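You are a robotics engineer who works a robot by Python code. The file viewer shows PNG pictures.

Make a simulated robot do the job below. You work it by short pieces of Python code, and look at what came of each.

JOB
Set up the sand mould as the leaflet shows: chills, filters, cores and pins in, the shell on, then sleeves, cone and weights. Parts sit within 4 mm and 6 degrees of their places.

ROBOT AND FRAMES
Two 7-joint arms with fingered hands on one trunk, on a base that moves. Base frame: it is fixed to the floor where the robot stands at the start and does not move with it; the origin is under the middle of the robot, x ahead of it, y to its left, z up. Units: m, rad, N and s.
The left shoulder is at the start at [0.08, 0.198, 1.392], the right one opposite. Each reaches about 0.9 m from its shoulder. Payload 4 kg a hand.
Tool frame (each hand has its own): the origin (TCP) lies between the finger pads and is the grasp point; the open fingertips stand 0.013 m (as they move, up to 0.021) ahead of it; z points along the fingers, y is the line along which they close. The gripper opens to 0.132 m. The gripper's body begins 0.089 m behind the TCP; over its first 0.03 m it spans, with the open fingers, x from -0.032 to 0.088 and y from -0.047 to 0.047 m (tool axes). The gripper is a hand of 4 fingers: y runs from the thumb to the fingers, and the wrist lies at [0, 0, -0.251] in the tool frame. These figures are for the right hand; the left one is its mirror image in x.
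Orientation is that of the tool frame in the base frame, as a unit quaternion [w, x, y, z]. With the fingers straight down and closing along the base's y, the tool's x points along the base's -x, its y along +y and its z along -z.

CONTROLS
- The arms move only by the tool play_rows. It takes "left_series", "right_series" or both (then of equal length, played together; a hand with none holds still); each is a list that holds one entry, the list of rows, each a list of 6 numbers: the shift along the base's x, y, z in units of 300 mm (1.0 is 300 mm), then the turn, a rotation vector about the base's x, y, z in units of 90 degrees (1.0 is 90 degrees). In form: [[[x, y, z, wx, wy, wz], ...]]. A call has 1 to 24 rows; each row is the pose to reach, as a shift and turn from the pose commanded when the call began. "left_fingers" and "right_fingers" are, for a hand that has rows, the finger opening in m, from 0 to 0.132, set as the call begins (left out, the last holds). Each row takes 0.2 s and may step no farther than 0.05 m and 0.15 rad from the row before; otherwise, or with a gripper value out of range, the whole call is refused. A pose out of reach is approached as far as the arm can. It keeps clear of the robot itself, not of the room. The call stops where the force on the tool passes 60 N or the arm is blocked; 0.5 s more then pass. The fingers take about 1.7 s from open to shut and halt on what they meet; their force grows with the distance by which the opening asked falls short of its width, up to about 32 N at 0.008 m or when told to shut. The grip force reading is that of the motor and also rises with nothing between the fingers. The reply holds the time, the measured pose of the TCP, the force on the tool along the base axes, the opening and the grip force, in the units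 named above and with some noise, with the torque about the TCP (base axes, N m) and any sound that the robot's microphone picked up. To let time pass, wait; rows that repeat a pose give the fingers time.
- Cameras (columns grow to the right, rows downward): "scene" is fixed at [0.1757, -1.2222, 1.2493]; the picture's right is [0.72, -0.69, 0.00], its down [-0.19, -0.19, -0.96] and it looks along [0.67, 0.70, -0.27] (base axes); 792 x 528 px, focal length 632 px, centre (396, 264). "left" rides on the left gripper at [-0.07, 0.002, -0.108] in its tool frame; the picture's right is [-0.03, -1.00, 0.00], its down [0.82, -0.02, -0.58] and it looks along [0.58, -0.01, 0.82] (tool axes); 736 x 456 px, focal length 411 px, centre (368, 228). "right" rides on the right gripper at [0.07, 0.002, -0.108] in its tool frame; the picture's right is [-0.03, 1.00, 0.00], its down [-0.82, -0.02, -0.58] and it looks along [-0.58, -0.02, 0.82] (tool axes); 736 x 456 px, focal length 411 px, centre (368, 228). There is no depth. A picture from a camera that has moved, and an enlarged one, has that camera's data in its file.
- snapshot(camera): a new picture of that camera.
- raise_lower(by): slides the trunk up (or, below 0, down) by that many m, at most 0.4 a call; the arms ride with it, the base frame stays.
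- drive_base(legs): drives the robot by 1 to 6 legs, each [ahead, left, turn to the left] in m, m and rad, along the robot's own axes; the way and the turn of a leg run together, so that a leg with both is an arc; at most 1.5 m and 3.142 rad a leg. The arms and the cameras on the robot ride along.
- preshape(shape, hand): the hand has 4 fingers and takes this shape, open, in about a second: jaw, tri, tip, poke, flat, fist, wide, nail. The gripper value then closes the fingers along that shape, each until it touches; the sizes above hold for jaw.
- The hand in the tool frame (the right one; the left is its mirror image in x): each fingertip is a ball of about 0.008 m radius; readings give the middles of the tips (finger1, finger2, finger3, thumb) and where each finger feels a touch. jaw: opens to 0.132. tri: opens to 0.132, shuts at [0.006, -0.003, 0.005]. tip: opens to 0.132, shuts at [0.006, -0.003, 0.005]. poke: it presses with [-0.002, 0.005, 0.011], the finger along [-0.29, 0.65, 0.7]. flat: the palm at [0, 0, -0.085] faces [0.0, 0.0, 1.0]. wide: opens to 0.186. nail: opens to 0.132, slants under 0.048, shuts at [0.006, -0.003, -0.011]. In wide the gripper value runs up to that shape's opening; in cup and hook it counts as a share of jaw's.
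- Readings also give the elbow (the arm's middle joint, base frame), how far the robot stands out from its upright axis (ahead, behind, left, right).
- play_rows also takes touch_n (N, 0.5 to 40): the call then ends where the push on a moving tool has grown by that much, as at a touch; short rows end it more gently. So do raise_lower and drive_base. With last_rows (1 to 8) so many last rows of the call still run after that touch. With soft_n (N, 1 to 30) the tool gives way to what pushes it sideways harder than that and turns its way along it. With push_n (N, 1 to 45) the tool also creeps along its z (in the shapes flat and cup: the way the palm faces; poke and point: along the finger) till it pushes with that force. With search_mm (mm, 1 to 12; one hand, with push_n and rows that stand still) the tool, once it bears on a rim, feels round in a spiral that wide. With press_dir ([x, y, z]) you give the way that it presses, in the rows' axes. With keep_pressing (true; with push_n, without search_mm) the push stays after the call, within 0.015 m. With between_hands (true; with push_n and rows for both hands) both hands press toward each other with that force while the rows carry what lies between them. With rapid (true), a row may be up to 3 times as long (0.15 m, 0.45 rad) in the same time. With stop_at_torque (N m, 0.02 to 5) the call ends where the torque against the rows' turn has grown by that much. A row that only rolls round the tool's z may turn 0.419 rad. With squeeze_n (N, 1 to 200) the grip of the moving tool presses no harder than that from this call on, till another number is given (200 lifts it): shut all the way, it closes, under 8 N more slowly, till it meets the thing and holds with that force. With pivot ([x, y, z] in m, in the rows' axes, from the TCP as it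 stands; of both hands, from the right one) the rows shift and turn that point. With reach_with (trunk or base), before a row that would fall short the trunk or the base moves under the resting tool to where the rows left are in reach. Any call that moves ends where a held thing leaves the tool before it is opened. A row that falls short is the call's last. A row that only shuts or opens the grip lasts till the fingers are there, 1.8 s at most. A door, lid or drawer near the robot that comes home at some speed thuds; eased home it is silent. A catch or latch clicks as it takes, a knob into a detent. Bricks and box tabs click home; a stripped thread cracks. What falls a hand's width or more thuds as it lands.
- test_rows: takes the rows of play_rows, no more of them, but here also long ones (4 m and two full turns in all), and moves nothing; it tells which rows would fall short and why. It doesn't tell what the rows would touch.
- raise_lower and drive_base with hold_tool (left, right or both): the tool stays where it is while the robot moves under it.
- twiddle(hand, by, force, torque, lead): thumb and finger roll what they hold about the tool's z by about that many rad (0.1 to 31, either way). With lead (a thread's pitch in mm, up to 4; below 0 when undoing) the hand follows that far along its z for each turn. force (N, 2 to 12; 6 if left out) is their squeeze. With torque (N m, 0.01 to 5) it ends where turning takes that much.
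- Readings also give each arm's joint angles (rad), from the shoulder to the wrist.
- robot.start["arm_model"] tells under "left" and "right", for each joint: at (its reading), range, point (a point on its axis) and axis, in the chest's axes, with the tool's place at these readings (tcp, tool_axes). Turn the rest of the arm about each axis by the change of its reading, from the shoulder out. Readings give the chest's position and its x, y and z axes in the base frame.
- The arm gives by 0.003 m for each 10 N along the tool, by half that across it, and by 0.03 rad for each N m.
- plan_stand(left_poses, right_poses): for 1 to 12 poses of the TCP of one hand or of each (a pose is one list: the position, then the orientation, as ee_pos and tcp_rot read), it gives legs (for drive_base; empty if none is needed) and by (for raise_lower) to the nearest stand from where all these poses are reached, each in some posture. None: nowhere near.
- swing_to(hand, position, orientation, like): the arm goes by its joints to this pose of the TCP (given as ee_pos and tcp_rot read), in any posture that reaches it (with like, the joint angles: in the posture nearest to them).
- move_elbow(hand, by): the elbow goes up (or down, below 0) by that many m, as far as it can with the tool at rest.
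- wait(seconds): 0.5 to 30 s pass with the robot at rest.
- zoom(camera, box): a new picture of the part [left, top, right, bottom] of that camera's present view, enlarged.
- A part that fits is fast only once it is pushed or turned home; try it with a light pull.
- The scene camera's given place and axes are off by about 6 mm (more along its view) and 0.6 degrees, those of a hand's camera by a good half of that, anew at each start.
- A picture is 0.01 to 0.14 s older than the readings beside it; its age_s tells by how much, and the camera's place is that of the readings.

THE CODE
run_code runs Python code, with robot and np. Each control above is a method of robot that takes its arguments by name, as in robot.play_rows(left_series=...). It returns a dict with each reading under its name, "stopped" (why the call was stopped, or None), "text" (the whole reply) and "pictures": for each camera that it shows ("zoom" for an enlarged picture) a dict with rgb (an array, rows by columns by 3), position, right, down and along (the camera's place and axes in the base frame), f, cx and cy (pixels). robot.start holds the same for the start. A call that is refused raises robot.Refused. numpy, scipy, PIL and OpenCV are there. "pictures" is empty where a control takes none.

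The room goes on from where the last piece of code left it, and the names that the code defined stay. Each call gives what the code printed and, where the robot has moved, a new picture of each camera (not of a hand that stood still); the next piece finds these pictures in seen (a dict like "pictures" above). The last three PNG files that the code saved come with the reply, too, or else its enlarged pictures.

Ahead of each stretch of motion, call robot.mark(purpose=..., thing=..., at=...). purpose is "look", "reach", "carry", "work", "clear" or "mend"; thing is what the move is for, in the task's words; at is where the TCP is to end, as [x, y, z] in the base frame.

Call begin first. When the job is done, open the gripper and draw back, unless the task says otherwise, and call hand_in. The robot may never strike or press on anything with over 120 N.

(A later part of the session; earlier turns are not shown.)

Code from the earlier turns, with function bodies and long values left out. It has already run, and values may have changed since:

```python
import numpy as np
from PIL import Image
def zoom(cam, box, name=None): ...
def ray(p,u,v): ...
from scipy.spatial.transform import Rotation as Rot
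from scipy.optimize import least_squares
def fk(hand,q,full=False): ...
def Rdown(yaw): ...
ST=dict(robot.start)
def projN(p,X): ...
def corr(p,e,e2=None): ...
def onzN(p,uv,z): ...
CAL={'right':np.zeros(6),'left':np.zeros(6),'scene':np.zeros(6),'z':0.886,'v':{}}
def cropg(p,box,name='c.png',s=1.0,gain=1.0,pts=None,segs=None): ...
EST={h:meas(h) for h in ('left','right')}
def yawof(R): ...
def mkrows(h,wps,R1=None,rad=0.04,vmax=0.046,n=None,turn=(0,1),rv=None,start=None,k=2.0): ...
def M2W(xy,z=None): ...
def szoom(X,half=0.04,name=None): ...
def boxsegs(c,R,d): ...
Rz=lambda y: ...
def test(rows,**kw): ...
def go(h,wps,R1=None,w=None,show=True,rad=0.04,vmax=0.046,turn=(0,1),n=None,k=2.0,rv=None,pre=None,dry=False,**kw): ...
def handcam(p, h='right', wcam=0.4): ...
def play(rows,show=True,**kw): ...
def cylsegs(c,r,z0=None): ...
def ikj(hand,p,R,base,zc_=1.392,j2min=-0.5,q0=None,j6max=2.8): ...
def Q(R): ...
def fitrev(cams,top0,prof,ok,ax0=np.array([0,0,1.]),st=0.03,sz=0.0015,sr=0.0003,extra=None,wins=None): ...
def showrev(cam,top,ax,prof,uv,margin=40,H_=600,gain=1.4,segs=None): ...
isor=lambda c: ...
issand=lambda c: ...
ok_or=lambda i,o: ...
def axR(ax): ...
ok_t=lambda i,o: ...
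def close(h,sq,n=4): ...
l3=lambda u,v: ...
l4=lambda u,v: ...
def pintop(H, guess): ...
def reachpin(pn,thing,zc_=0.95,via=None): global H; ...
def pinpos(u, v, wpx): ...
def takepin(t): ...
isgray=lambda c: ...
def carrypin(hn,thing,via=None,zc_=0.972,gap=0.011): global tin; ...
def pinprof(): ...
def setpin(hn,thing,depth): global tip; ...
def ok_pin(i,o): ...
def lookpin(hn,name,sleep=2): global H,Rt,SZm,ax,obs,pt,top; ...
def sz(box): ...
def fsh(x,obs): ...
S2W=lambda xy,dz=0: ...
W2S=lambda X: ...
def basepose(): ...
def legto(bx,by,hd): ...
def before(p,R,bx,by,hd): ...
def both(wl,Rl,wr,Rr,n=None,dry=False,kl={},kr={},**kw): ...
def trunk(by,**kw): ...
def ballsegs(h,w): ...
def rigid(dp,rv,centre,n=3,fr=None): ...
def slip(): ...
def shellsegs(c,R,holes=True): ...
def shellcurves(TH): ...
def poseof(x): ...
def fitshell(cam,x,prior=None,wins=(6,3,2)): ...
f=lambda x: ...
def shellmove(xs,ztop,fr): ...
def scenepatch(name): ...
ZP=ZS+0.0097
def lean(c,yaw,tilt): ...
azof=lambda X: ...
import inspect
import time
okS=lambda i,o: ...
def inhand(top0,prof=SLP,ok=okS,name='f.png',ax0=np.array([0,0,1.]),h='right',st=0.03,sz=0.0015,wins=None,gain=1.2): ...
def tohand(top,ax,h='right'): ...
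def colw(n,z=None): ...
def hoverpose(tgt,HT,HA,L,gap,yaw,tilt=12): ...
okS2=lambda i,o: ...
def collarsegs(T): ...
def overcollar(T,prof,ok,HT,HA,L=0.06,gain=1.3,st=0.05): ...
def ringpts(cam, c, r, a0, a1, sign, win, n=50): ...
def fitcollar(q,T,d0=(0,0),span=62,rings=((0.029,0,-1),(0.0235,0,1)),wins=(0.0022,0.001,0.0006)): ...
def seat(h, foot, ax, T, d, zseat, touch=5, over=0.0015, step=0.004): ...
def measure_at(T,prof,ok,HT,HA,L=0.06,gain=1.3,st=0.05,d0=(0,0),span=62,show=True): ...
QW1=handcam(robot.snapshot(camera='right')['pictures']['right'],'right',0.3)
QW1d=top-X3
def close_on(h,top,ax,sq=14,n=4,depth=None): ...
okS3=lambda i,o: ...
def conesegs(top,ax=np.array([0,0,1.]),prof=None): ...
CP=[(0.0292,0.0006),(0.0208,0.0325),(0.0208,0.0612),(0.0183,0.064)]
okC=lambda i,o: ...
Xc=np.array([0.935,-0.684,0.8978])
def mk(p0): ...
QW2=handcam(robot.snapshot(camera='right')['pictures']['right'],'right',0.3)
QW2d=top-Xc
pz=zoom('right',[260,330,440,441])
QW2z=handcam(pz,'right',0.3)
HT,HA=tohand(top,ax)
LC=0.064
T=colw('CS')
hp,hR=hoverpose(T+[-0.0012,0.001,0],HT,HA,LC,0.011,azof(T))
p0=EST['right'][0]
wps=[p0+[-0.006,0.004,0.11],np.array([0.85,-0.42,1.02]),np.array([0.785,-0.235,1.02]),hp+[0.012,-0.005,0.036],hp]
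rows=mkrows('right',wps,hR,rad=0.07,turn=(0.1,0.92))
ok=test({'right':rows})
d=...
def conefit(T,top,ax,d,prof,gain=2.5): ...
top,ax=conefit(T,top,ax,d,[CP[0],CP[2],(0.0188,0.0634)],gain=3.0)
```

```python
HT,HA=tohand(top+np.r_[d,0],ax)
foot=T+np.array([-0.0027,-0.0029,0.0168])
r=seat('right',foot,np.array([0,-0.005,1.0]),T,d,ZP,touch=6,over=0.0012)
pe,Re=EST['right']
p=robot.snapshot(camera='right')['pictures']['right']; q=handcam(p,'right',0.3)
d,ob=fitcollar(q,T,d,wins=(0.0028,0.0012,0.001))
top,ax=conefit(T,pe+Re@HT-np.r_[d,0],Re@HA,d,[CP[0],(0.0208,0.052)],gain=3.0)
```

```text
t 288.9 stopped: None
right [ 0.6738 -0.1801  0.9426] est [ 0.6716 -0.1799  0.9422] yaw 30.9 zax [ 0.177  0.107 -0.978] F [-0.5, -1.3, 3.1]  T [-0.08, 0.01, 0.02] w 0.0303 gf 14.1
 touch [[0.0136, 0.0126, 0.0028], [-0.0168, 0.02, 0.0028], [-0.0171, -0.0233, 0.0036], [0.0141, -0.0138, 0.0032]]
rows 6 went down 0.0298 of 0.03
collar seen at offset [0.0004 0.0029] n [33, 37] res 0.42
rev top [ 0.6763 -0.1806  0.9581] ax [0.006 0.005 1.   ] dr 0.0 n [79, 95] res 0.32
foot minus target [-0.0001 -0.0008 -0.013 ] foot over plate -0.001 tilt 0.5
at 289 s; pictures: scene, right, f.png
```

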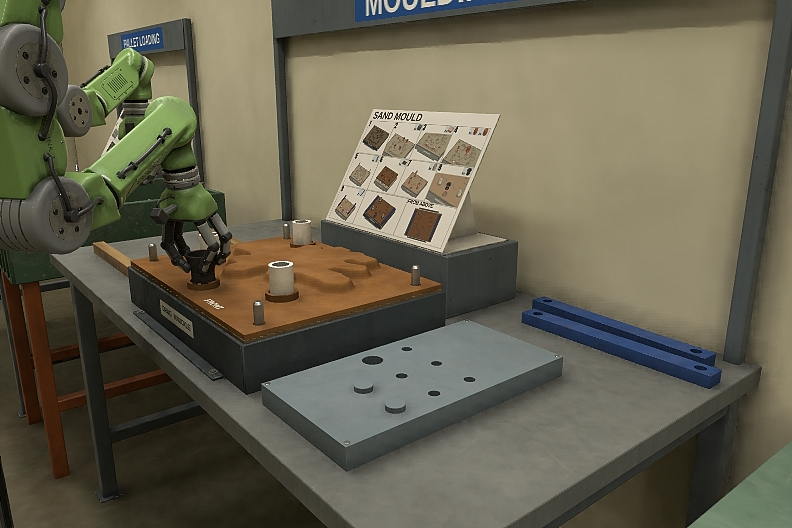

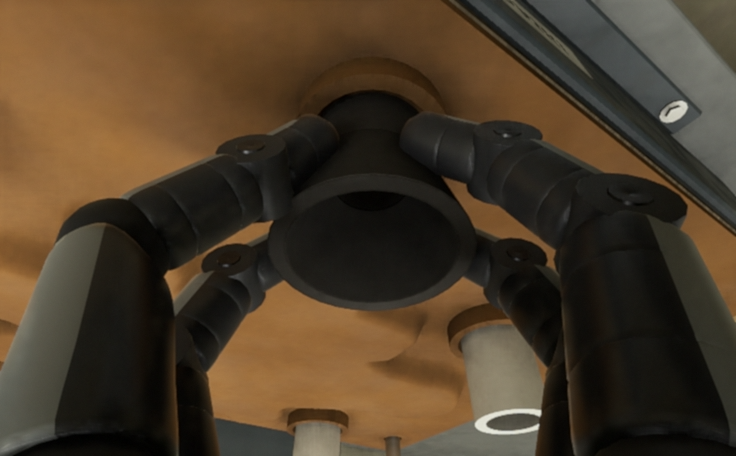

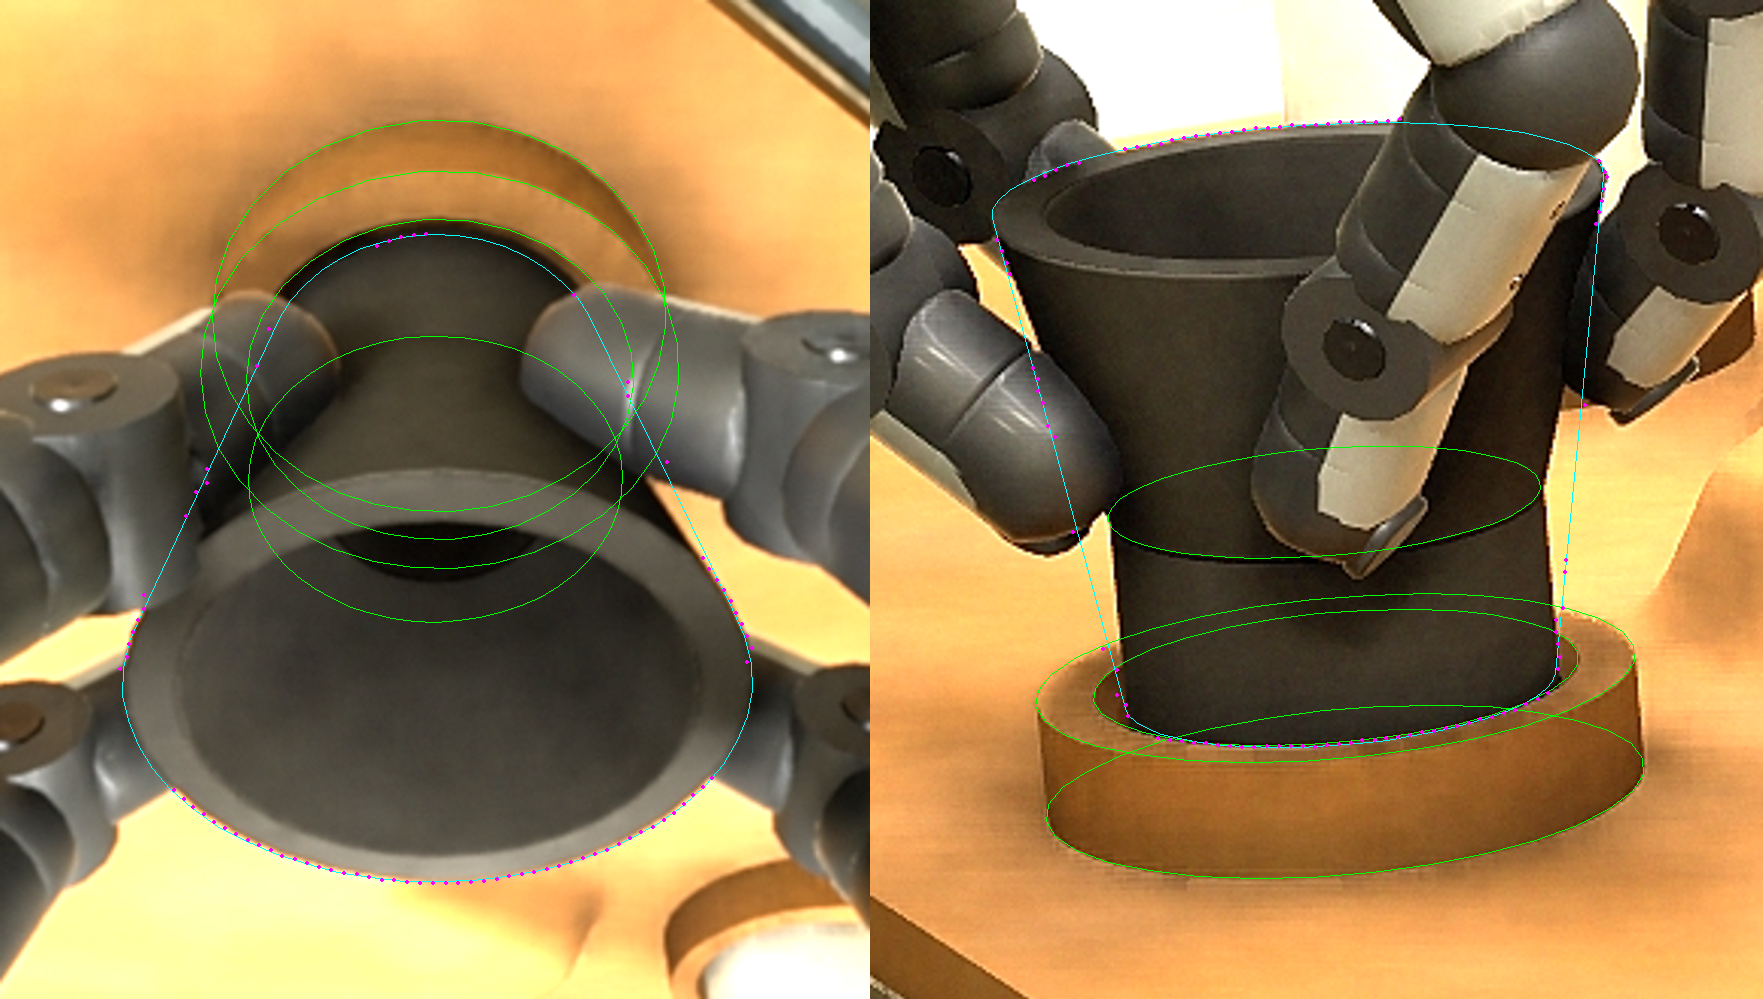

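```python
sA=sz([510,285,582,333]); sB=sz([660,340,732,388])
a=cropg(sA,[0,0,792,528],None,2,1.5); b=cropg(sB,[0,0,792,528],None,2,1.5)
a.save('a.png'); b.save('b.png')
```

```text
at 289 s; pictures: a.png, b.png
```

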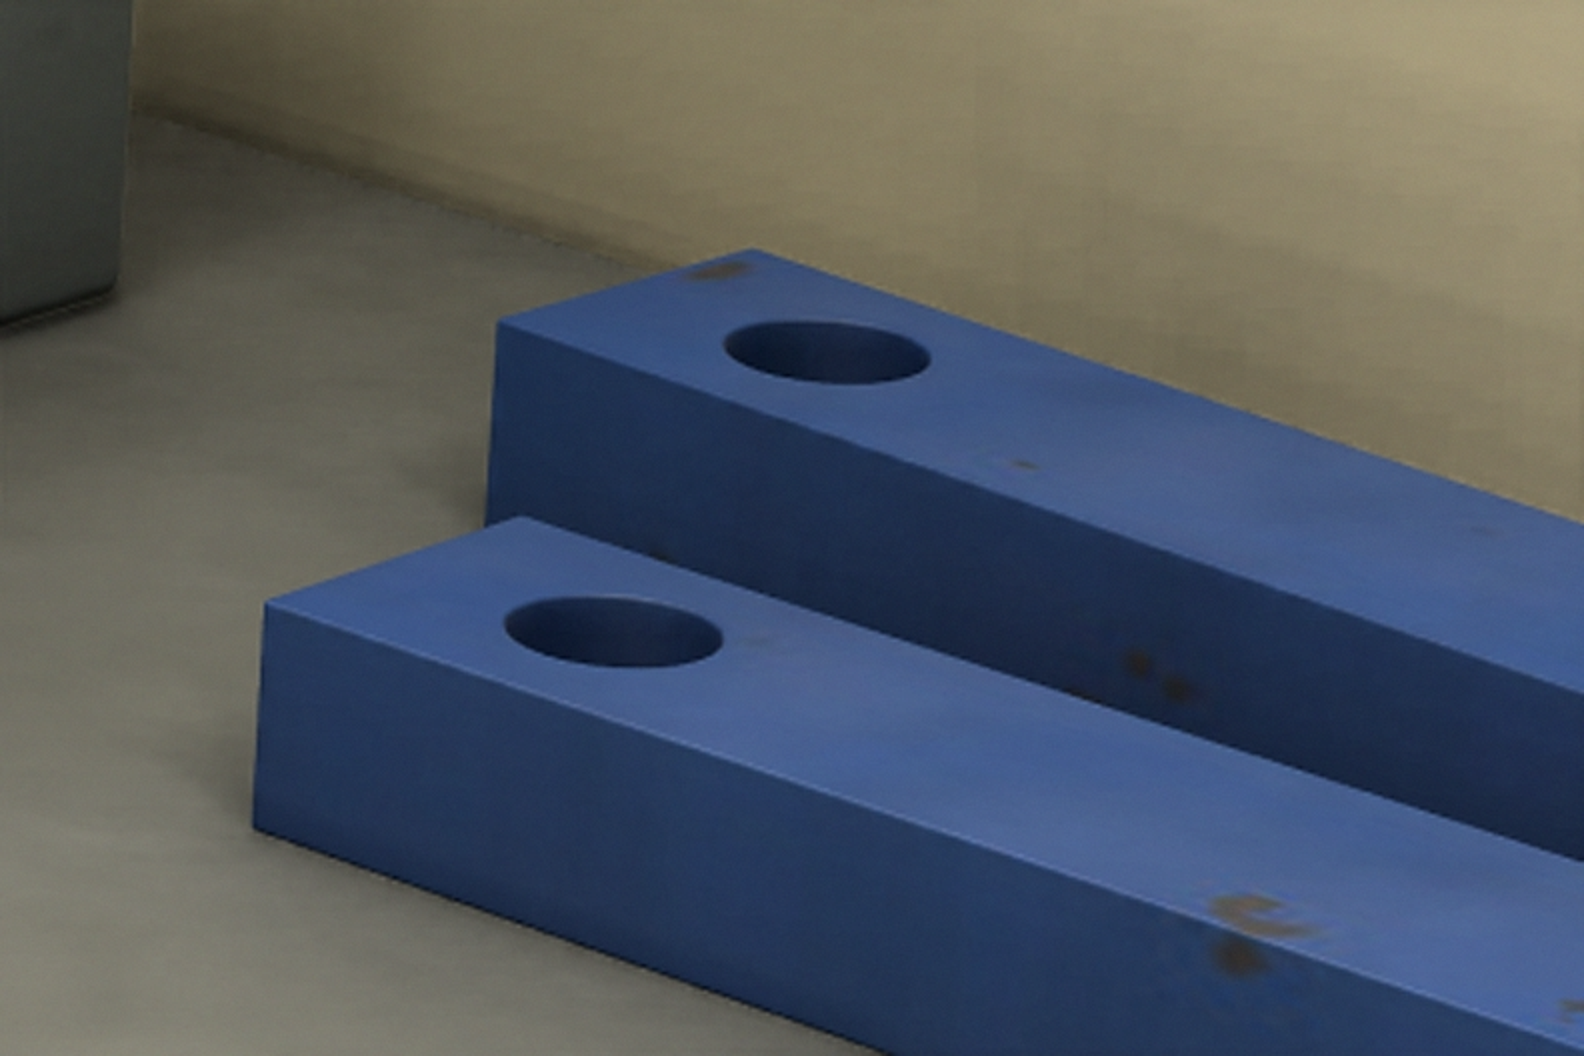

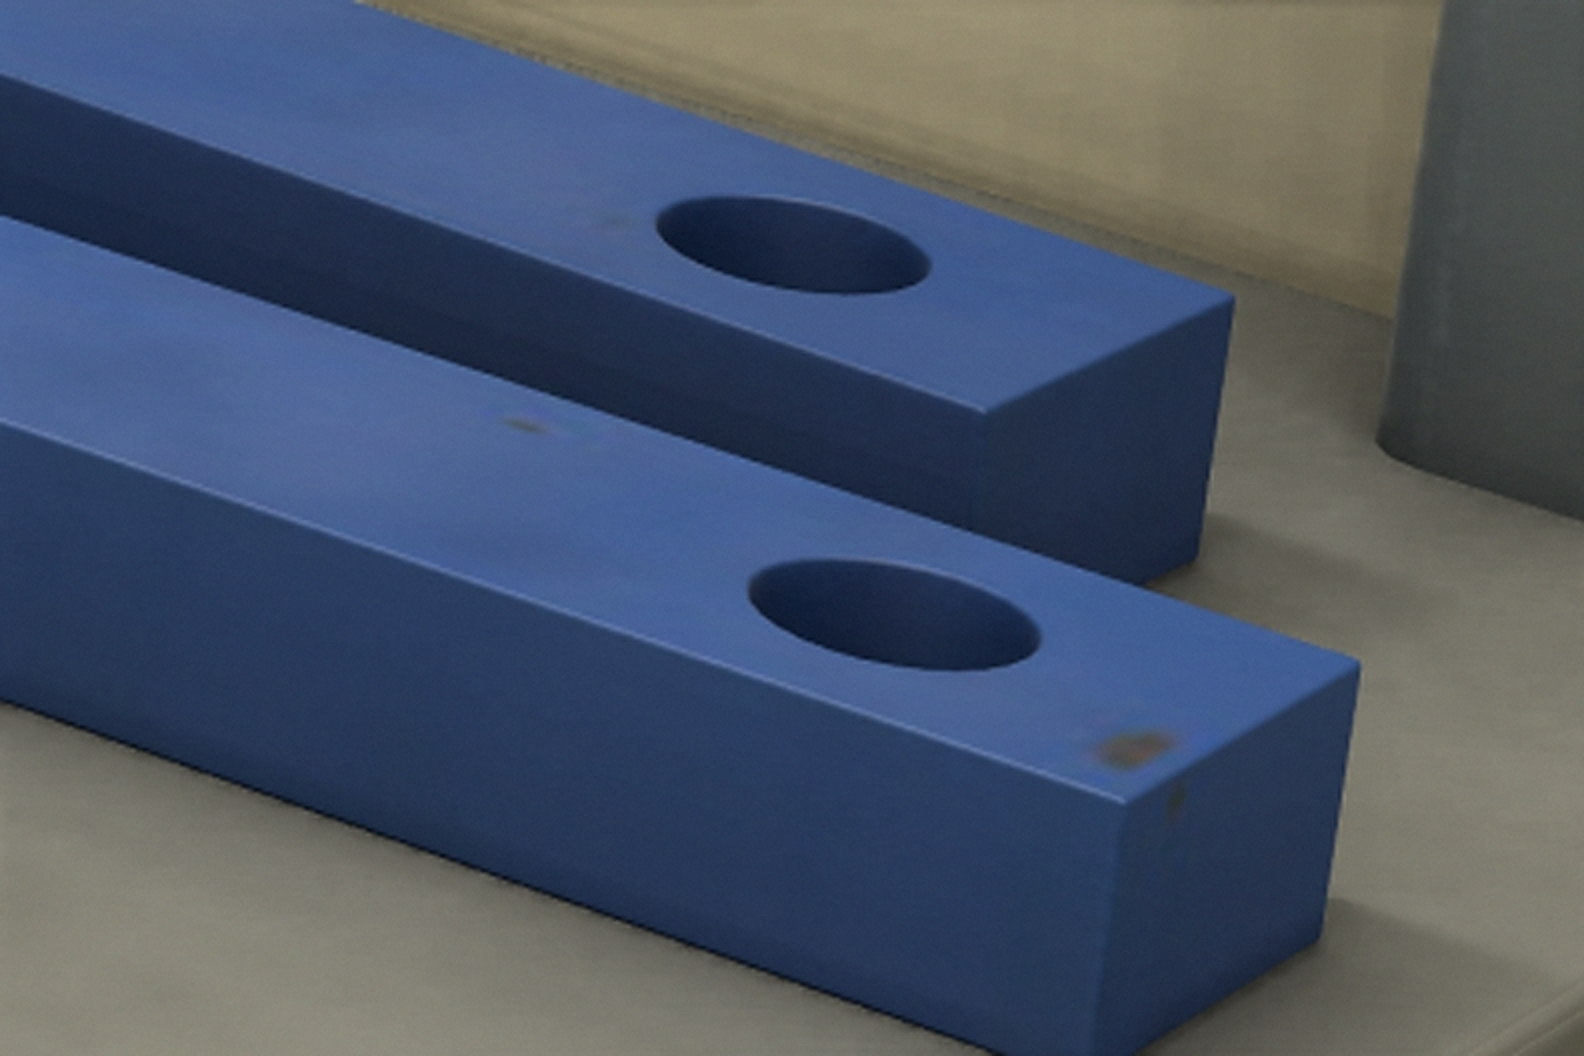

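```python
H2=lambda u,v:(u/2,v/2)
# local coords: a along bar (+ toward the left end), b across (+ toward the wall), z
obsW={0:[(sA,(265,602),(1,-1,1)),(sA,(522,515),(1,1,1)),(sA,(253,829),(1,-1,0)),(sA,(614,631),'h+'),(sB,(1125,801),(-1,-1,1)),(sB,(1361,661),(-1,1,1)),(sB,(1321,938),(-1,1,0)),(sB,(895,614),'h-')],
      1:[(sA,(498,322),(1,-1,1)),(sA,(752,249),(1,1,1)),(sA,(827,352),'h+'),(sB,(985,411),(-1,-1,1)),(sB,(1235,296),(-1,1,1)),(sB,(1197,558),(-1,1,0)),(sB,(794,244),'h-')]}
def wpt(x,k,t):
    c=x[3*k:3*k+2]; th=x[3*k+2]; L,W,Hh,z0=x[6:10]; ea=np.array([np.cos(th),np.sin(th)]); eb=np.array([np.sin(th),-np.cos(th)])
    if t=='h+': return np.r_[c+0.16*ea,z0+Hh]
    if t=='h-': return np.r_[c-0.16*ea,z0+Hh]
    return np.r_[c+t[0]*L/2*ea+t[1]*W/2*eb,z0+t[2]*Hh]
def f(x): return np.concatenate([projN(cam,wpt(x,k,t))-np.array(uv)/2 for k in (0,1) for cam,uv,t in obsW[k]])
sol=least_squares(f,[1.15,-0.735,1.49,1.23,-0.7,1.49,0.37,0.036,0.024,0.80],x_scale=0.01); xw=sol.x
print(xw.round(4),np.degrees(xw[[2,5]]),np.abs(sol.fun).max())
print('hole d',np.linalg.norm(onzN(sA,np.array([[505/2,627/2]]),xw[8]+xw[9])-onzN(sA,np.array([[723/2,638/2]]),xw[8]+xw[9])))
for nm,cam,uv in (('wall A',sA,(400,185)),('wall B',sB,(1000,190)),('post',sB,(1380,445)),('post2',sB,(1584,520)),('stand',sA,(118,290))): print(nm,onzN(cam,np.array([uv])/2,xw[9]))
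def wsegs(c,th,z0,L=None,W=None,Hh=None):
    L,W,Hh=L or xw[6],W or xw[7],Hh or xw[8]; R=Rz(np.degrees(th)); S=boxsegs(np.r_[c[:2],z0+Hh/2],R,(L,W,Hh))
    for sg in (1,-1): S+=cylsegs(np.r_[c[:2],z0+Hh]+R[:,0]*0.16*sg,0.0098)
    return S
SG=wsegs(xw[0:2],xw[2],xw[9])+wsegs(xw[3:5],xw[5],xw[9])
a=cropg(QW1,[150,250,650,456],None,3,1.6,segs=SG); b=cropg(QW2,[200,250,700,456],None,3,1.6,segs=SG)
Image.fromarray(np.vstack([np.array(a),np.array(b)])).save('f.png'); print(QW1d,QW2d)
```

```text
[ 1.1548 -0.741   1.4955  1.2251 -0.71    1.4414  0.3694  0.0357  0.0216  0.8011] [85.6854 82.5872] 0.9221112500106301
hole d 0.018928842371308218
wall A [[ 1.314  -0.4569  0.8011]]
wall B [[ 1.2804 -0.8572  0.8011]]
post [[ 1.2506 -0.8972  0.8011]]
post2 [[ 1.2474 -0.9132  0.8011]]
stand [[ 1.2656 -0.457   0.8011]]
[0.0003 0.0025 0.0017] [-0.0004  0.0015  0.0025]
at 289 s; pictures: f.png
```

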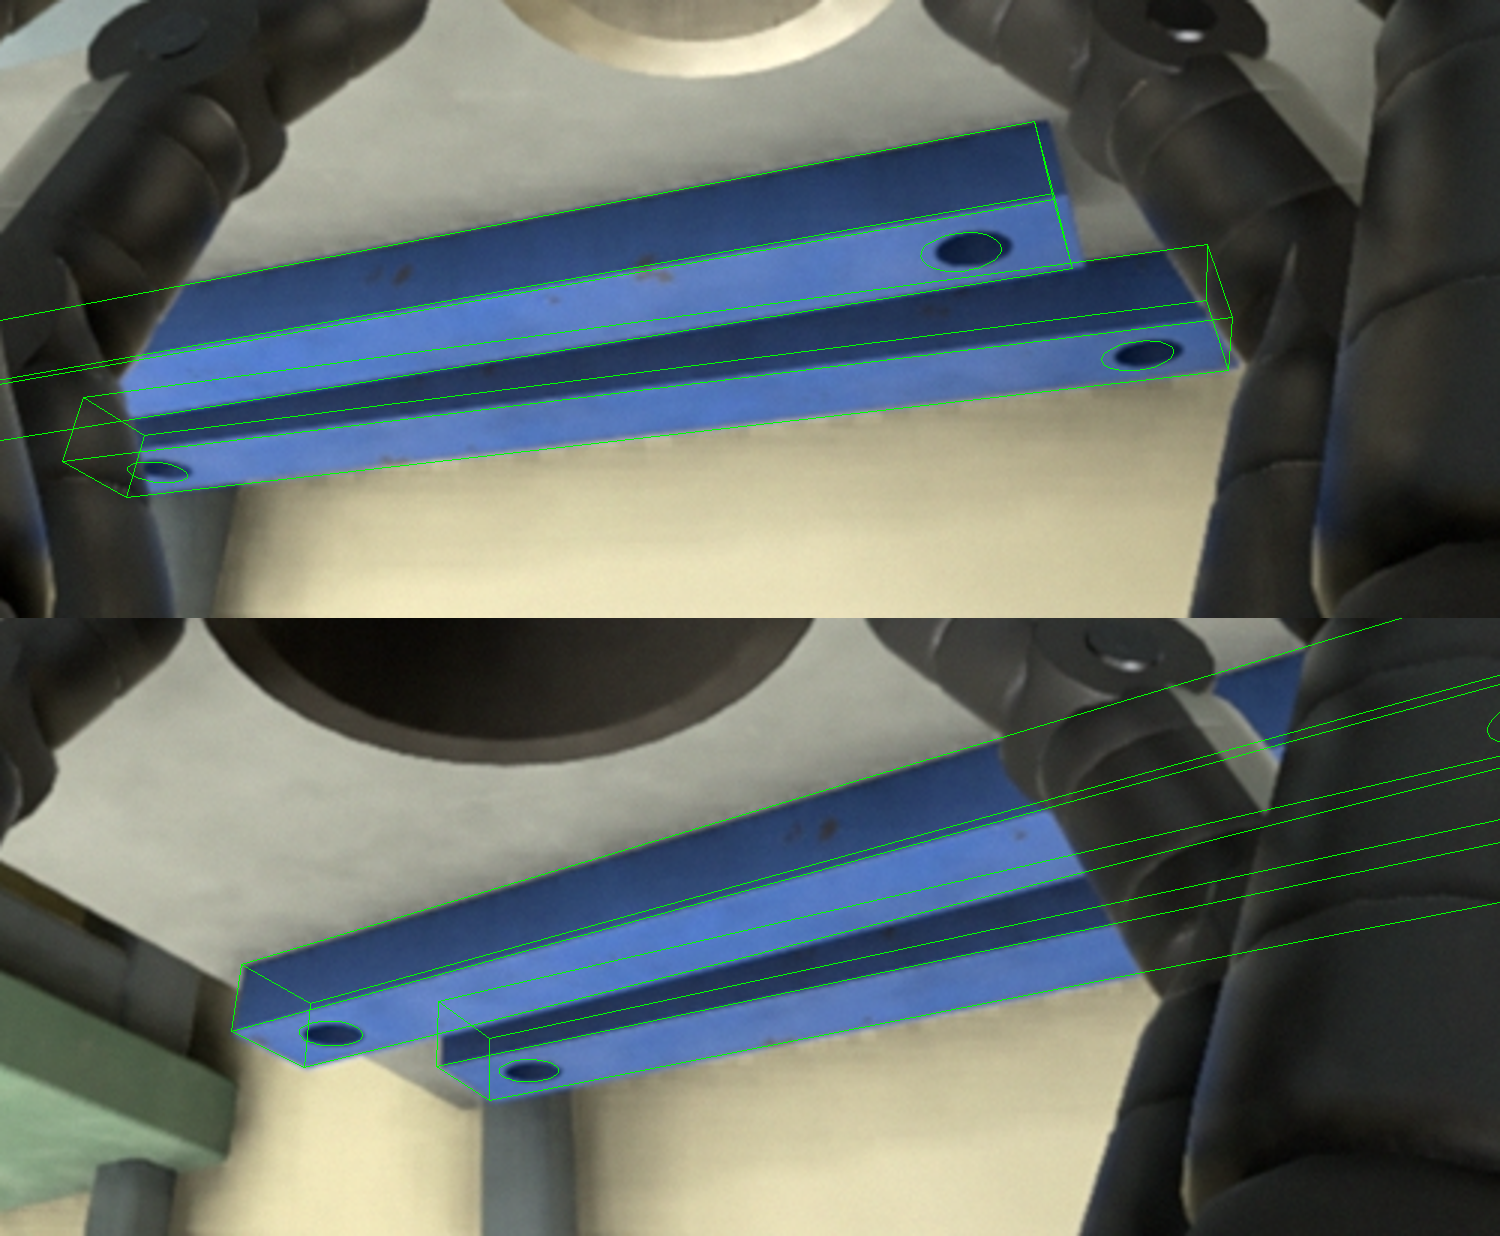

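```python
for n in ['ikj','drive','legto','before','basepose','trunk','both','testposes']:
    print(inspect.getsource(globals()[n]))
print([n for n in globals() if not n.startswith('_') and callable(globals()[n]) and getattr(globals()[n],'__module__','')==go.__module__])
import os; print(os.getcwd(), sorted(os.listdir('.'))[:200])
print(robot.start['arm_model'])
Image.fromarray(robot.start['pictures']['scene']['rgb']).save('a.png')
```

```text
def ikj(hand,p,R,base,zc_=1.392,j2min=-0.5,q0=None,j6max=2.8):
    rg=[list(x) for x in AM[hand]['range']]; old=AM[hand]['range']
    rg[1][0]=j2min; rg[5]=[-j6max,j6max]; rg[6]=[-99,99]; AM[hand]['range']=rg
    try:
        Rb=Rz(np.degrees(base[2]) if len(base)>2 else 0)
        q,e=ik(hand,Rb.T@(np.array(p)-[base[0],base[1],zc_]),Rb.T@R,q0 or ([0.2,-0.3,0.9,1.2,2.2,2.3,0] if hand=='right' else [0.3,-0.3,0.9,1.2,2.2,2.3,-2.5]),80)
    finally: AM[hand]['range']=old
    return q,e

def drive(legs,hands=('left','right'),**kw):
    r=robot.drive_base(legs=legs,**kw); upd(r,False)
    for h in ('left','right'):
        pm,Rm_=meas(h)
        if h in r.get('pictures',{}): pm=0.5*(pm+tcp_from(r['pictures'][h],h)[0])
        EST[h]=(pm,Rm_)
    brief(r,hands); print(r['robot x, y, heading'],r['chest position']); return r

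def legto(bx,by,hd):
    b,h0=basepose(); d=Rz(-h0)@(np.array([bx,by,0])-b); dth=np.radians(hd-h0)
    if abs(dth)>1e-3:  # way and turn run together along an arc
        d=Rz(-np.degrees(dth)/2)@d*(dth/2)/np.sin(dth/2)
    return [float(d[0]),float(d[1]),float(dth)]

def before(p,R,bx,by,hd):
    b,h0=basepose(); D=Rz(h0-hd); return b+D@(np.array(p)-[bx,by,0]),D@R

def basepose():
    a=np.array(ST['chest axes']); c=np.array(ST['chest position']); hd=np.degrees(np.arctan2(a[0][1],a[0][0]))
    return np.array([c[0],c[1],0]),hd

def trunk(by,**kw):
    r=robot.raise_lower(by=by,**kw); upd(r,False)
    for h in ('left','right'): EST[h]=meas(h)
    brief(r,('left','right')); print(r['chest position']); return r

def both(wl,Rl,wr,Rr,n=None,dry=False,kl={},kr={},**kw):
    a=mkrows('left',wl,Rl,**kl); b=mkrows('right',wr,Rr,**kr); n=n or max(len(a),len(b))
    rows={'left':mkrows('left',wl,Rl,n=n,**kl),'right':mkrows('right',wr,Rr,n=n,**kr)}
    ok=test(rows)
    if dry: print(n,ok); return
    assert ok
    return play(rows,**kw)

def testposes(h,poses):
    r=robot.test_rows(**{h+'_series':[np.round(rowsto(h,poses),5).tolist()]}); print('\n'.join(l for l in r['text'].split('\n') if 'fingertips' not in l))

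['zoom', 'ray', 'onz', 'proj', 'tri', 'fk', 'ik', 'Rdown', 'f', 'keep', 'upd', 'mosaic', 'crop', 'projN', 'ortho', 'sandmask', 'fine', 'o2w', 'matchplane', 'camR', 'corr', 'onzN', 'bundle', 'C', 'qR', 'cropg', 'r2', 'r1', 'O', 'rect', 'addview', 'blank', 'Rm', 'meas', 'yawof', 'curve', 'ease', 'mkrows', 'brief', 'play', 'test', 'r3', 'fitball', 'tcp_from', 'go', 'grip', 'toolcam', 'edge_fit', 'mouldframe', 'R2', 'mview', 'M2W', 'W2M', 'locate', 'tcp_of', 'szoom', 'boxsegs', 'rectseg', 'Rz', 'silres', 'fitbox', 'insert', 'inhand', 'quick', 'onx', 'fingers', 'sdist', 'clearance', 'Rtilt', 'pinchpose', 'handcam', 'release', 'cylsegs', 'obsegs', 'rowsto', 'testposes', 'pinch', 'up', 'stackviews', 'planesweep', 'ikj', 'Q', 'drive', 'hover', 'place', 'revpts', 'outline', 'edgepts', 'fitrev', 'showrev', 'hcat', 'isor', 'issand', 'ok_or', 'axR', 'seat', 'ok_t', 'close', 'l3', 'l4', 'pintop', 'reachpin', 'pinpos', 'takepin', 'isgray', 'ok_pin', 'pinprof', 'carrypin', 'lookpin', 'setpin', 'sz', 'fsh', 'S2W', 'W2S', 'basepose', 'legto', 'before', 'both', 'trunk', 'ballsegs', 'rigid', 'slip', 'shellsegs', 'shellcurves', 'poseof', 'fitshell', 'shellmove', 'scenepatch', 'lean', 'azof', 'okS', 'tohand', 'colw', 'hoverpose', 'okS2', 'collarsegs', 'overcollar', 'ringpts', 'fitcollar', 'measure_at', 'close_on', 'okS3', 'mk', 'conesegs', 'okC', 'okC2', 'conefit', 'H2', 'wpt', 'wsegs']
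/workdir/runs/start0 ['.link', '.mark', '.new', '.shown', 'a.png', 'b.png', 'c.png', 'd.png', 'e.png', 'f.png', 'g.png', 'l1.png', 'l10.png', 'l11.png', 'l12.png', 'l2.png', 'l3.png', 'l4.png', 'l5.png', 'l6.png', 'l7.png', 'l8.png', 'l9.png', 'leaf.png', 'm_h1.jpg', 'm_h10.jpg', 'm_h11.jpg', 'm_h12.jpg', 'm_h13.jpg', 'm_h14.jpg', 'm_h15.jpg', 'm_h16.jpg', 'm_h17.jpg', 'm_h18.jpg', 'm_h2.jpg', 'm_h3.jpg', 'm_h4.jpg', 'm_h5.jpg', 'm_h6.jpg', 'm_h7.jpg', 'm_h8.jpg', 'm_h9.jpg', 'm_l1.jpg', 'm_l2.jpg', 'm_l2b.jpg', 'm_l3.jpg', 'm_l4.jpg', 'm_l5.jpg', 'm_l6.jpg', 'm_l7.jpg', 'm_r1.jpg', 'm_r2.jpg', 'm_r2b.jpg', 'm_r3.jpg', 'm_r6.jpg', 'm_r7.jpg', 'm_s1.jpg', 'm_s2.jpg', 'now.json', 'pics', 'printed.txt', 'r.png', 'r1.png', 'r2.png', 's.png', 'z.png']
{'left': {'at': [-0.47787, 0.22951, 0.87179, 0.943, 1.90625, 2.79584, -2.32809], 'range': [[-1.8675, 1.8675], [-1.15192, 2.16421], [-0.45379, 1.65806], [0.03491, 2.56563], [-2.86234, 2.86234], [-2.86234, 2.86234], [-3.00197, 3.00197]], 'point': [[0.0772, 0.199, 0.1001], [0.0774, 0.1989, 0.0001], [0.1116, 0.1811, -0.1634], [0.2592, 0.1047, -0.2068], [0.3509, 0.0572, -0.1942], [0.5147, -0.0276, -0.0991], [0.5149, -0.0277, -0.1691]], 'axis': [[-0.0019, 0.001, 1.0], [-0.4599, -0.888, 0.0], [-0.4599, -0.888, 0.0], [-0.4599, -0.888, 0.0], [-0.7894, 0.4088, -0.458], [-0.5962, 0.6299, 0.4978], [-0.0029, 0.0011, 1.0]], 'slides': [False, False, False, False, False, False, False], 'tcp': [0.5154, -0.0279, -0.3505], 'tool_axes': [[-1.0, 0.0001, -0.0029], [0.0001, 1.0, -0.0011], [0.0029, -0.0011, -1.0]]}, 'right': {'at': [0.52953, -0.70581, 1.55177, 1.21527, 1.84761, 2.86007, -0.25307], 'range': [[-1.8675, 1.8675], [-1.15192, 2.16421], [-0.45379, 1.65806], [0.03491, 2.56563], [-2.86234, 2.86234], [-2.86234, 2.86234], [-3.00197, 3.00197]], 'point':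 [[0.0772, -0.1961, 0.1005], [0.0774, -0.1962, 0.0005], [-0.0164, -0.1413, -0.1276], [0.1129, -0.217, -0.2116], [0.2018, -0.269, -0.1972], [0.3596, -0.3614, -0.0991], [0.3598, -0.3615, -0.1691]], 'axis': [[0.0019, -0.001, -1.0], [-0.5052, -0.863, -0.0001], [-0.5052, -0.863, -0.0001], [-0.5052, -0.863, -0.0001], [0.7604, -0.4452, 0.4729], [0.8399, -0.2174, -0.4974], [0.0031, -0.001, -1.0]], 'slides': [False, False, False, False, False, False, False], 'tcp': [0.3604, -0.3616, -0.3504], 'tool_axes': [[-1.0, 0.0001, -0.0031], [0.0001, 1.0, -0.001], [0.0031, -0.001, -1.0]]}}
at 289 s; pictures: a.png
```

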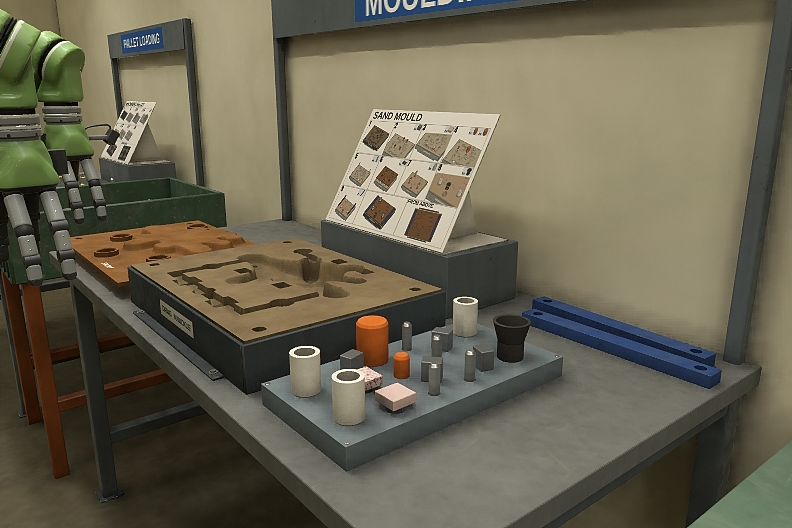

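```python
p=robot.snapshot(camera='scene')['pictures']['scene']; S=corr(dict(p,cam='scene'),CAL['scene'])
print(onzN(S,np.array([[49,252],[200,405],[320,527],[761,367],[480,527],[283,220]]),0.801))
print('legs',onzN(S,np.array([[107,499]]),0.0))
print(ST['robot x, y, heading'],ST['stands out'],ST['right_joint angles'],ST['left_joint angles'])
pl=robot.snapshot(camera='left')['pictures']['left']; Image.fromarray(pl['rgb']).save('a.png')
```

```text
[[ 0.6467  0.6984  0.801 ]
 [ 0.5333 -0.4299  0.801 ]
 [ 0.4992 -0.7654  0.801 ]
 [ 1.2683 -0.9512  0.801 ]
 [ 0.6215 -0.8819  0.801 ]
 [ 1.3781  0.6185  0.801 ]]
legs [[0.6892 0.6414 0.    ]]
[0.3835, -0.12, -0.196] [0.369, 0.275, 0.555, 0.327] [-0.747, -0.44, 0.337, 2.1, 2.339, 2.239, 0.777] [0.895, -0.613, 1.522, 1.051, 2.108, 2.569, -2.621]
at 289 s; pictures: a.png
```

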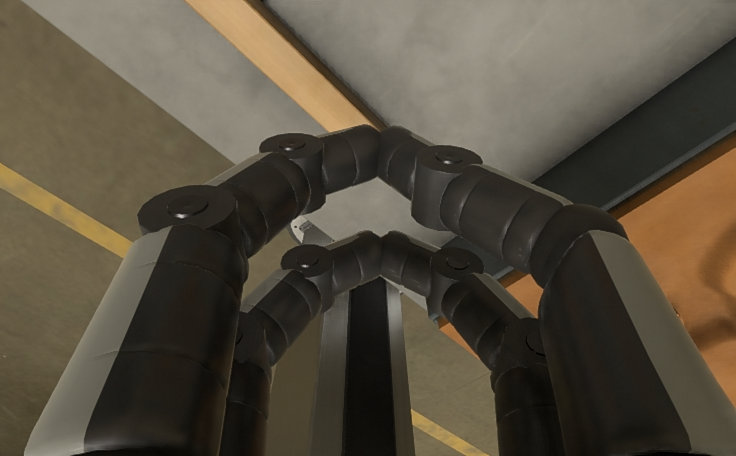

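```python
ql=corr(dict(pl,cam='left'),CAL['left']); b,hd=basepose(); print(b,hd)
pz=zoom('left',[250,195,500,456]); qz=corr(dict(pz,cam='left'),CAL['left'])
def B2W(X,b=b,hd=hd): return b+Rz(hd)@np.array(X)
segs=[]
for y in (-0.075,0.075): segs.append([B2W([-0.09,y,z]) for z in np.linspace(0.2,1.1,10)])
for z in (0.1,0.3):
    segs.append([B2W([x,y,z]) for x,y in ((0.22,0.22),(0.22,-0.22),(-0.22,-0.22),(-0.22,0.22),(0.22,0.22))])
cropg(qz,[0,0,qz['rgb'].shape[1],qz['rgb'].shape[0]],'a.png',2,1.6,segs=segs)
for u,v in ((318,440),(345,440),(392,440),(411,440),(350,292),(385,280),(333,297),(400,290)):
    o,dd=ray(ql,u,v); o=Rz(-hd)@(o-b); dd=Rz(-hd)@dd; t=(-0.09-o[0])/dd[0]; print(u,v,(o+t*dd).round(3))
```

```text
[ 0.3846 -0.1217  0.    ] -11.420051702861409
318 440 [-0.09   0.095  0.825]
345 440 [-0.09   0.034  0.801]
392 440 [-0.09  -0.098  0.747]
411 440 [-0.09  -0.165  0.72 ]
350 292 [-0.09   0.038  0.467]
385 280 [-0.09  -0.105  0.305]
333 297 [-0.09   0.091  0.525]
400 290 [-0.09  -0.179  0.284]
at 289 s; pictures: a.png
```

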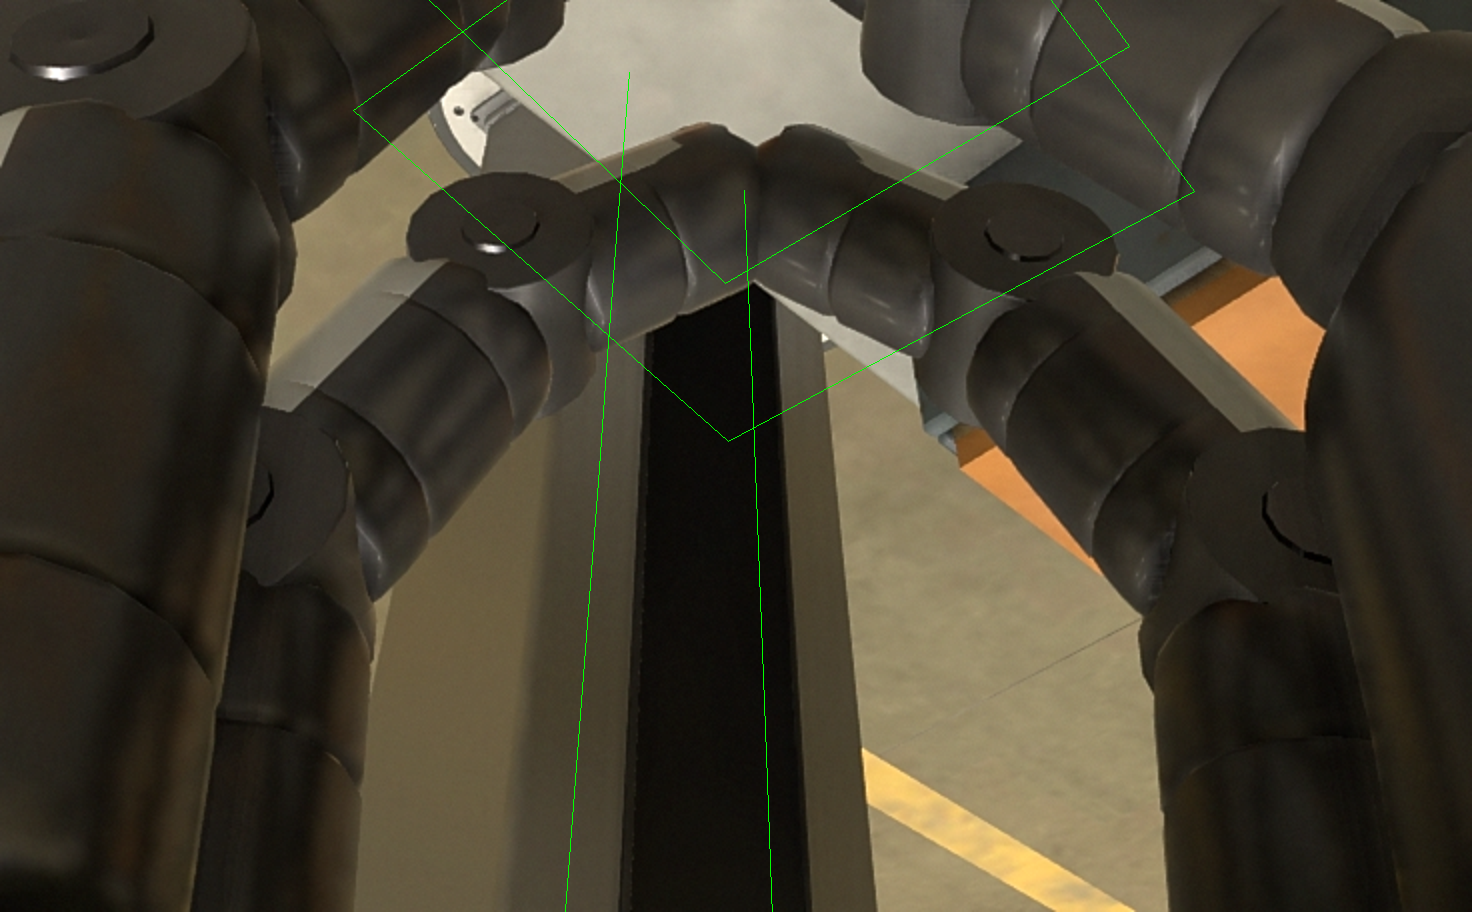

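```python
for zc in (1.42,1.35,1.3,1.25,1.2,1.15,1.1):
    out=[]
    for tilt in (0,5):
        best=None
        for rad_ in np.arange(0.5,0.70,0.005):
            R=Rot.from_euler('y',-tilt,degrees=True).as_matrix()@Rdown(90)
            q,e=ikj('right',[0.08+rad_,-0.198,0.817],R,(0,0,0),zc,j2min=-1.1,q0=[0,0.5,0.6,0.6,2.2,2.3,1.5])
            if e<1e-3: best=(round(rad_,3),q.round(2))
        out.append(best)
    print(zc,out)
def quat(R): 
    x,y,z,w=Rot.from_matrix(R).as_quat(); return [w,x,y,z]
WN=np.array([1.1548,-0.740,0.817]); WF=np.array([1.2251,-0.709,0.817]); PR=M2W([0,-0.24],0.912); PL=M2W([0,0.24],0.912)
for nm,P in (('near',[list(WN)+quat(Rdown(85.7))]),('far',[list(WF)+quat(Rdown(82.6))]),('far-',[list(WF)+quat(Rdown(82.6-180))]),('far+R',[list(WF)+quat(Rdown(82.6-180)),list(PR)+quat(Rdown(-4.7))])):
    r=robot.plan_stand(right_poses=[[float(v) for v in x] for x in P]); print(nm,{k:v for k,v in r.items() if k in('legs','by')},r['text'][:300])
```

```text
1.42 [(np.float64(0.54), array([ 0.  ,  0.95, -0.12,  0.28,  2.78,  1.31, -0.37])), (np.float64(0.56), array([ 0.  ,  0.88, -0.03,  0.27,  2.81,  1.22, -0.34]))]
1.35 [(np.float64(0.58), array([ 0.  ,  1.12, -0.21,  0.33,  2.72,  1.47, -0.43])), (np.float64(0.6), array([ 0.  ,  1.03, -0.05,  0.26,  2.76,  1.36, -0.39]))]
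1.3 [(np.float64(0.6), array([ 0.  ,  1.11, -0.03,  0.23,  2.68,  1.57, -0.47])), (np.float64(0.62), array([ 0.  ,  1.06,  0.04,  0.23,  2.72,  1.48, -0.43]))]
1.25 [(np.float64(0.615), array([ 0.  ,  1.14,  0.07,  0.19,  2.63,  1.68, -0.51])), (np.float64(0.64), array([ 0.  ,  1.26, -0.16,  0.29,  2.68,  1.56, -0.46]))]
1.2 [(np.float64(0.63), array([ 0.  ,  1.3 , -0.07,  0.24,  2.59,  1.77, -0.55])), (np.float64(0.65), array([ 0.  ,  1.24,  0.03,  0.2 ,  2.64,  1.66, -0.51]))]
1.15 [(np.float64(0.64), array([ 0.  ,  1.44, -0.21,  0.33,  2.53,  1.9 , -0.61])), (np.float64(0.66), array([ 0.  ,  1.37, -0.05,  0.23,  2.6 ,  1.76, -0.55]))]
1.1 [(np.float64(0.64), array([ 0.  ,  1.39,  0.08,  0.15,  2.49,  1.98, -0.65])), (np.float64(0.665), array([ 0.  ,  1.47, -0.09,  0.25,  2.55,  1.86, -0.6 ]))]
near {'legs': [[0.225, -0.225, 0.0], [0.0, 0.0, 0.262]], 'by': -0.3} legs: [[0.225, -0.225, 0.0], [0.0, 0.0, 0.262]]
by: -0.3
far {'legs': [[0.225, -0.375, 0.0], [0.0, 0.0, 0.524]], 'by': -0.3} legs: [[0.225, -0.375, 0.0], [0.0, 0.0, 0.524]]
by: -0.3
far- {'legs': [[0.225, -0.375, 0.0], [0.0, 0.0, 0.524]], 'by': -0.3} legs: [[0.225, -0.375, 0.0], [0.0, 0.0, 0.524]]
by: -0.3
far+R {'legs': [[0.225, -0.375, 0.0], [0.0, 0.0, 0.524]], 'by': -0.1} legs: [[0.225, -0.375, 0.0], [0.0, 0.0, 0.524]]
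by: -0.1
at 289 s; pictures: scene
```

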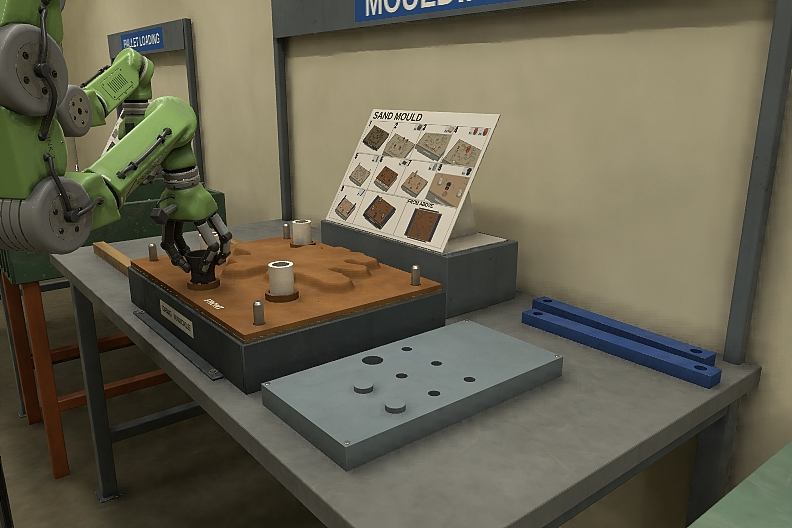

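```python
print('leaflet br',onzN(S,np.array([[441,253]]),0.935),'stand corners',onzN(S,np.array([[446,257],[518,240],[321,221]]),0.932))
o,dd=ray(S,501,114); 
br=onzN(S,np.array([[441,253]]),0.935)[0]; ey=Rz(-5.8)[:,1]; t=((br-o)@ey)/(dd@ey); print('leaflet top right',o+t*dd)
# frame post and sign board
pb=onzN(sB,np.array([[1380,445]])/2,0.801)[0]; ex=Rz(-5.8)[:,0]
for uv in ((783,0),(272,36),(600,0)):
    o,dd=ray(S,*uv); t=((pb-o)@ex)/(dd@ex); print(uv,o+t*dd)
p=zoom('scene',[560,300,792,455],'a.png')
```

```text
leaflet br [[ 1.0573 -0.4231  0.935 ]] stand corners [[ 1.0502 -0.4428  0.932 ]
 [ 1.2674 -0.4547  0.932 ]
 [ 1.0834  0.0005  0.932 ]]
leaflet top right [ 1.2101 -0.4386  1.197 ]
(783, 0) [ 1.2499 -0.9058  1.3694]
(272, 36) [1.4109 0.6794 1.415 ]
(600, 0) [ 1.2814 -0.5957  1.4002]
at 289 s; pictures: a.png
```

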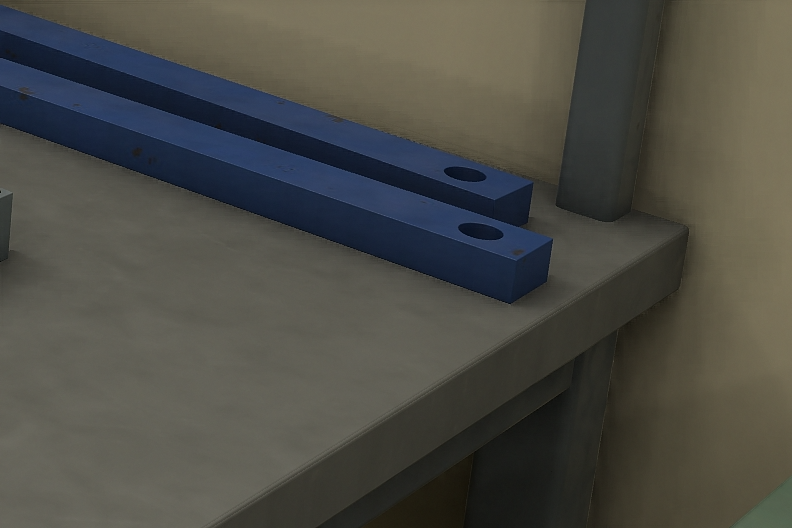

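```python
def barR(th_deg,tilt):
    # tool x along the bar (camera at its +y end), leaning by tilt about the bar, fingertips toward the wall
    ea=Rz(th_deg)[:,0]; return Rot.from_rotvec(-ea*np.radians(tilt)).as_matrix()@Rdown(th_deg-180)
RN=barR(85.7,4); print(RN.round(3))
S1=(0.525,-0.50,5.0)
pr,Rr=before(np.array([WN[0]-0.002,WN[1],0.975]),RN,*S1)
b,hd=basepose(); pl_=b+Rz(hd)@np.array([0.02,0.61,1.165]); Rl=Rdown(hd+98)
p0=EST['right'][0]; l0=EST['left'][0]
wr=lambda p0:[p0+[0.004,0,0.075],np.array([0.80,-0.30,1.015]),pr+[-0.02,0.04,0.015],pr]
wl=[0.5*(l0+pl_)+[0.03,0.035,0.0],pl_]
print(pr,yawof(Rr),pl_,l0)
both(wl,Rl,wr(p0),Rr,dry=True,kr=dict(rad=0.05,turn=(0.09,1.0)),kl=dict(rad=0.1))
q,e=ikj('left',pl_,Rl,(b[0],b[1],np.radians(hd)),1.4175,j2min=-1.1,q0=ST['left_joint angles']); print(q.round(2),e); print(fk('left',q,True)[2].round(3))
for P,R_,zc in ((WN,RN,1.4175),(WN,RN,1.33),(WF,barR(82.6,5),1.25),(PR,Rdown(-4.7),1.4175),(PR+[0,0,0.05],Rdown(-4.7),1.4175)):
    q,e=ikj('right',P,R_,(S1[0],S1[1],np.radians(S1[2])),zc,j2min=-1.1,q0=[0,0.5,0.6,0.6,2.2,2.3,2.2]); print(q.round(2),round(e,4),(fk('right',q,True)[2][2:4]+[0,0,zc]).round(2).tolist())
```

```text
[[ 0.075  0.995  0.07 ]
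 [ 0.997 -0.075 -0.005]
 [ 0.     0.07  -0.998]]
[ 0.919  -0.5294  0.975 ] -110.72005170286141 [0.525  0.4723 1.165 ] [0.7751 0.2824 1.0357]
left hand would fall short: row 12, 13, 14, 15, 16, 17, 18, 19, 20, 21 (row 12: joint 3, 6 at its end (1 is at the shoulder); short by 0.018 m and 0.035 rad; no clear posture reaches the last pose from here; it does with the base -0.071 m ahead and -0.071 to the left; it does with the tool turned by [0.192, 0.175, 0.0] rad about the base axes; with reach_with the robot looks for a place from which the rows are in reach)
left fingertips at the last pose, as now bent (base frame): [[0.52, 0.49, 1.161], [0.52, 0.453, 1.162], [0.529, 0.453, 1.162], [0.529, 0.489, 1.161]]
right fingertips at the last pose, as now bent (base frame): [[0.942, -0.517, 0.97], [0.938, -0.555, 0.971], [0.889, -0.536, 0.967], [0.911, -0.505, 0.969]]
21 False
[ 1.71 -0.15  1.66  0.58  1.9   2.8  -2.81] 0.03316156466556339
[[ 0.077  0.199  0.1  ]
 [ 0.077  0.199  0.   ]
 [ 0.081  0.173 -0.166]
 [ 0.058  0.342 -0.141]
 [ 0.043  0.443 -0.125]
 [ 0.018  0.623 -0.023]
 [ 0.018  0.625 -0.093]]
[0.18 0.61 0.08 0.63 2.71 1.5  2.69] 0.0002 [[0.17, -0.21, 1.28], [0.31, -0.24, 1.18]]
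[0.18 0.42 0.38 0.83 2.54 1.89 2.51] 0.0 [[0.14, -0.21, 1.18], [0.29, -0.24, 1.09]]
[0.12 0.75 0.27 0.65 2.51 1.94 2.61] 0.0 [[0.19, -0.21, 1.13], [0.35, -0.23, 1.07]]
[-0.86 -0.58  1.02  1.32  2.37  2.2   1.82] 0.0002 [[0.02, -0.27, 1.28], [0.09, -0.19, 1.14]]
[-0.86 -0.65  1.19  1.32  2.25  2.38  1.71] 0.0 [[0.01, -0.27, 1.28], [0.09, -0.18, 1.16]]
at 289 s; pictures: scene
```

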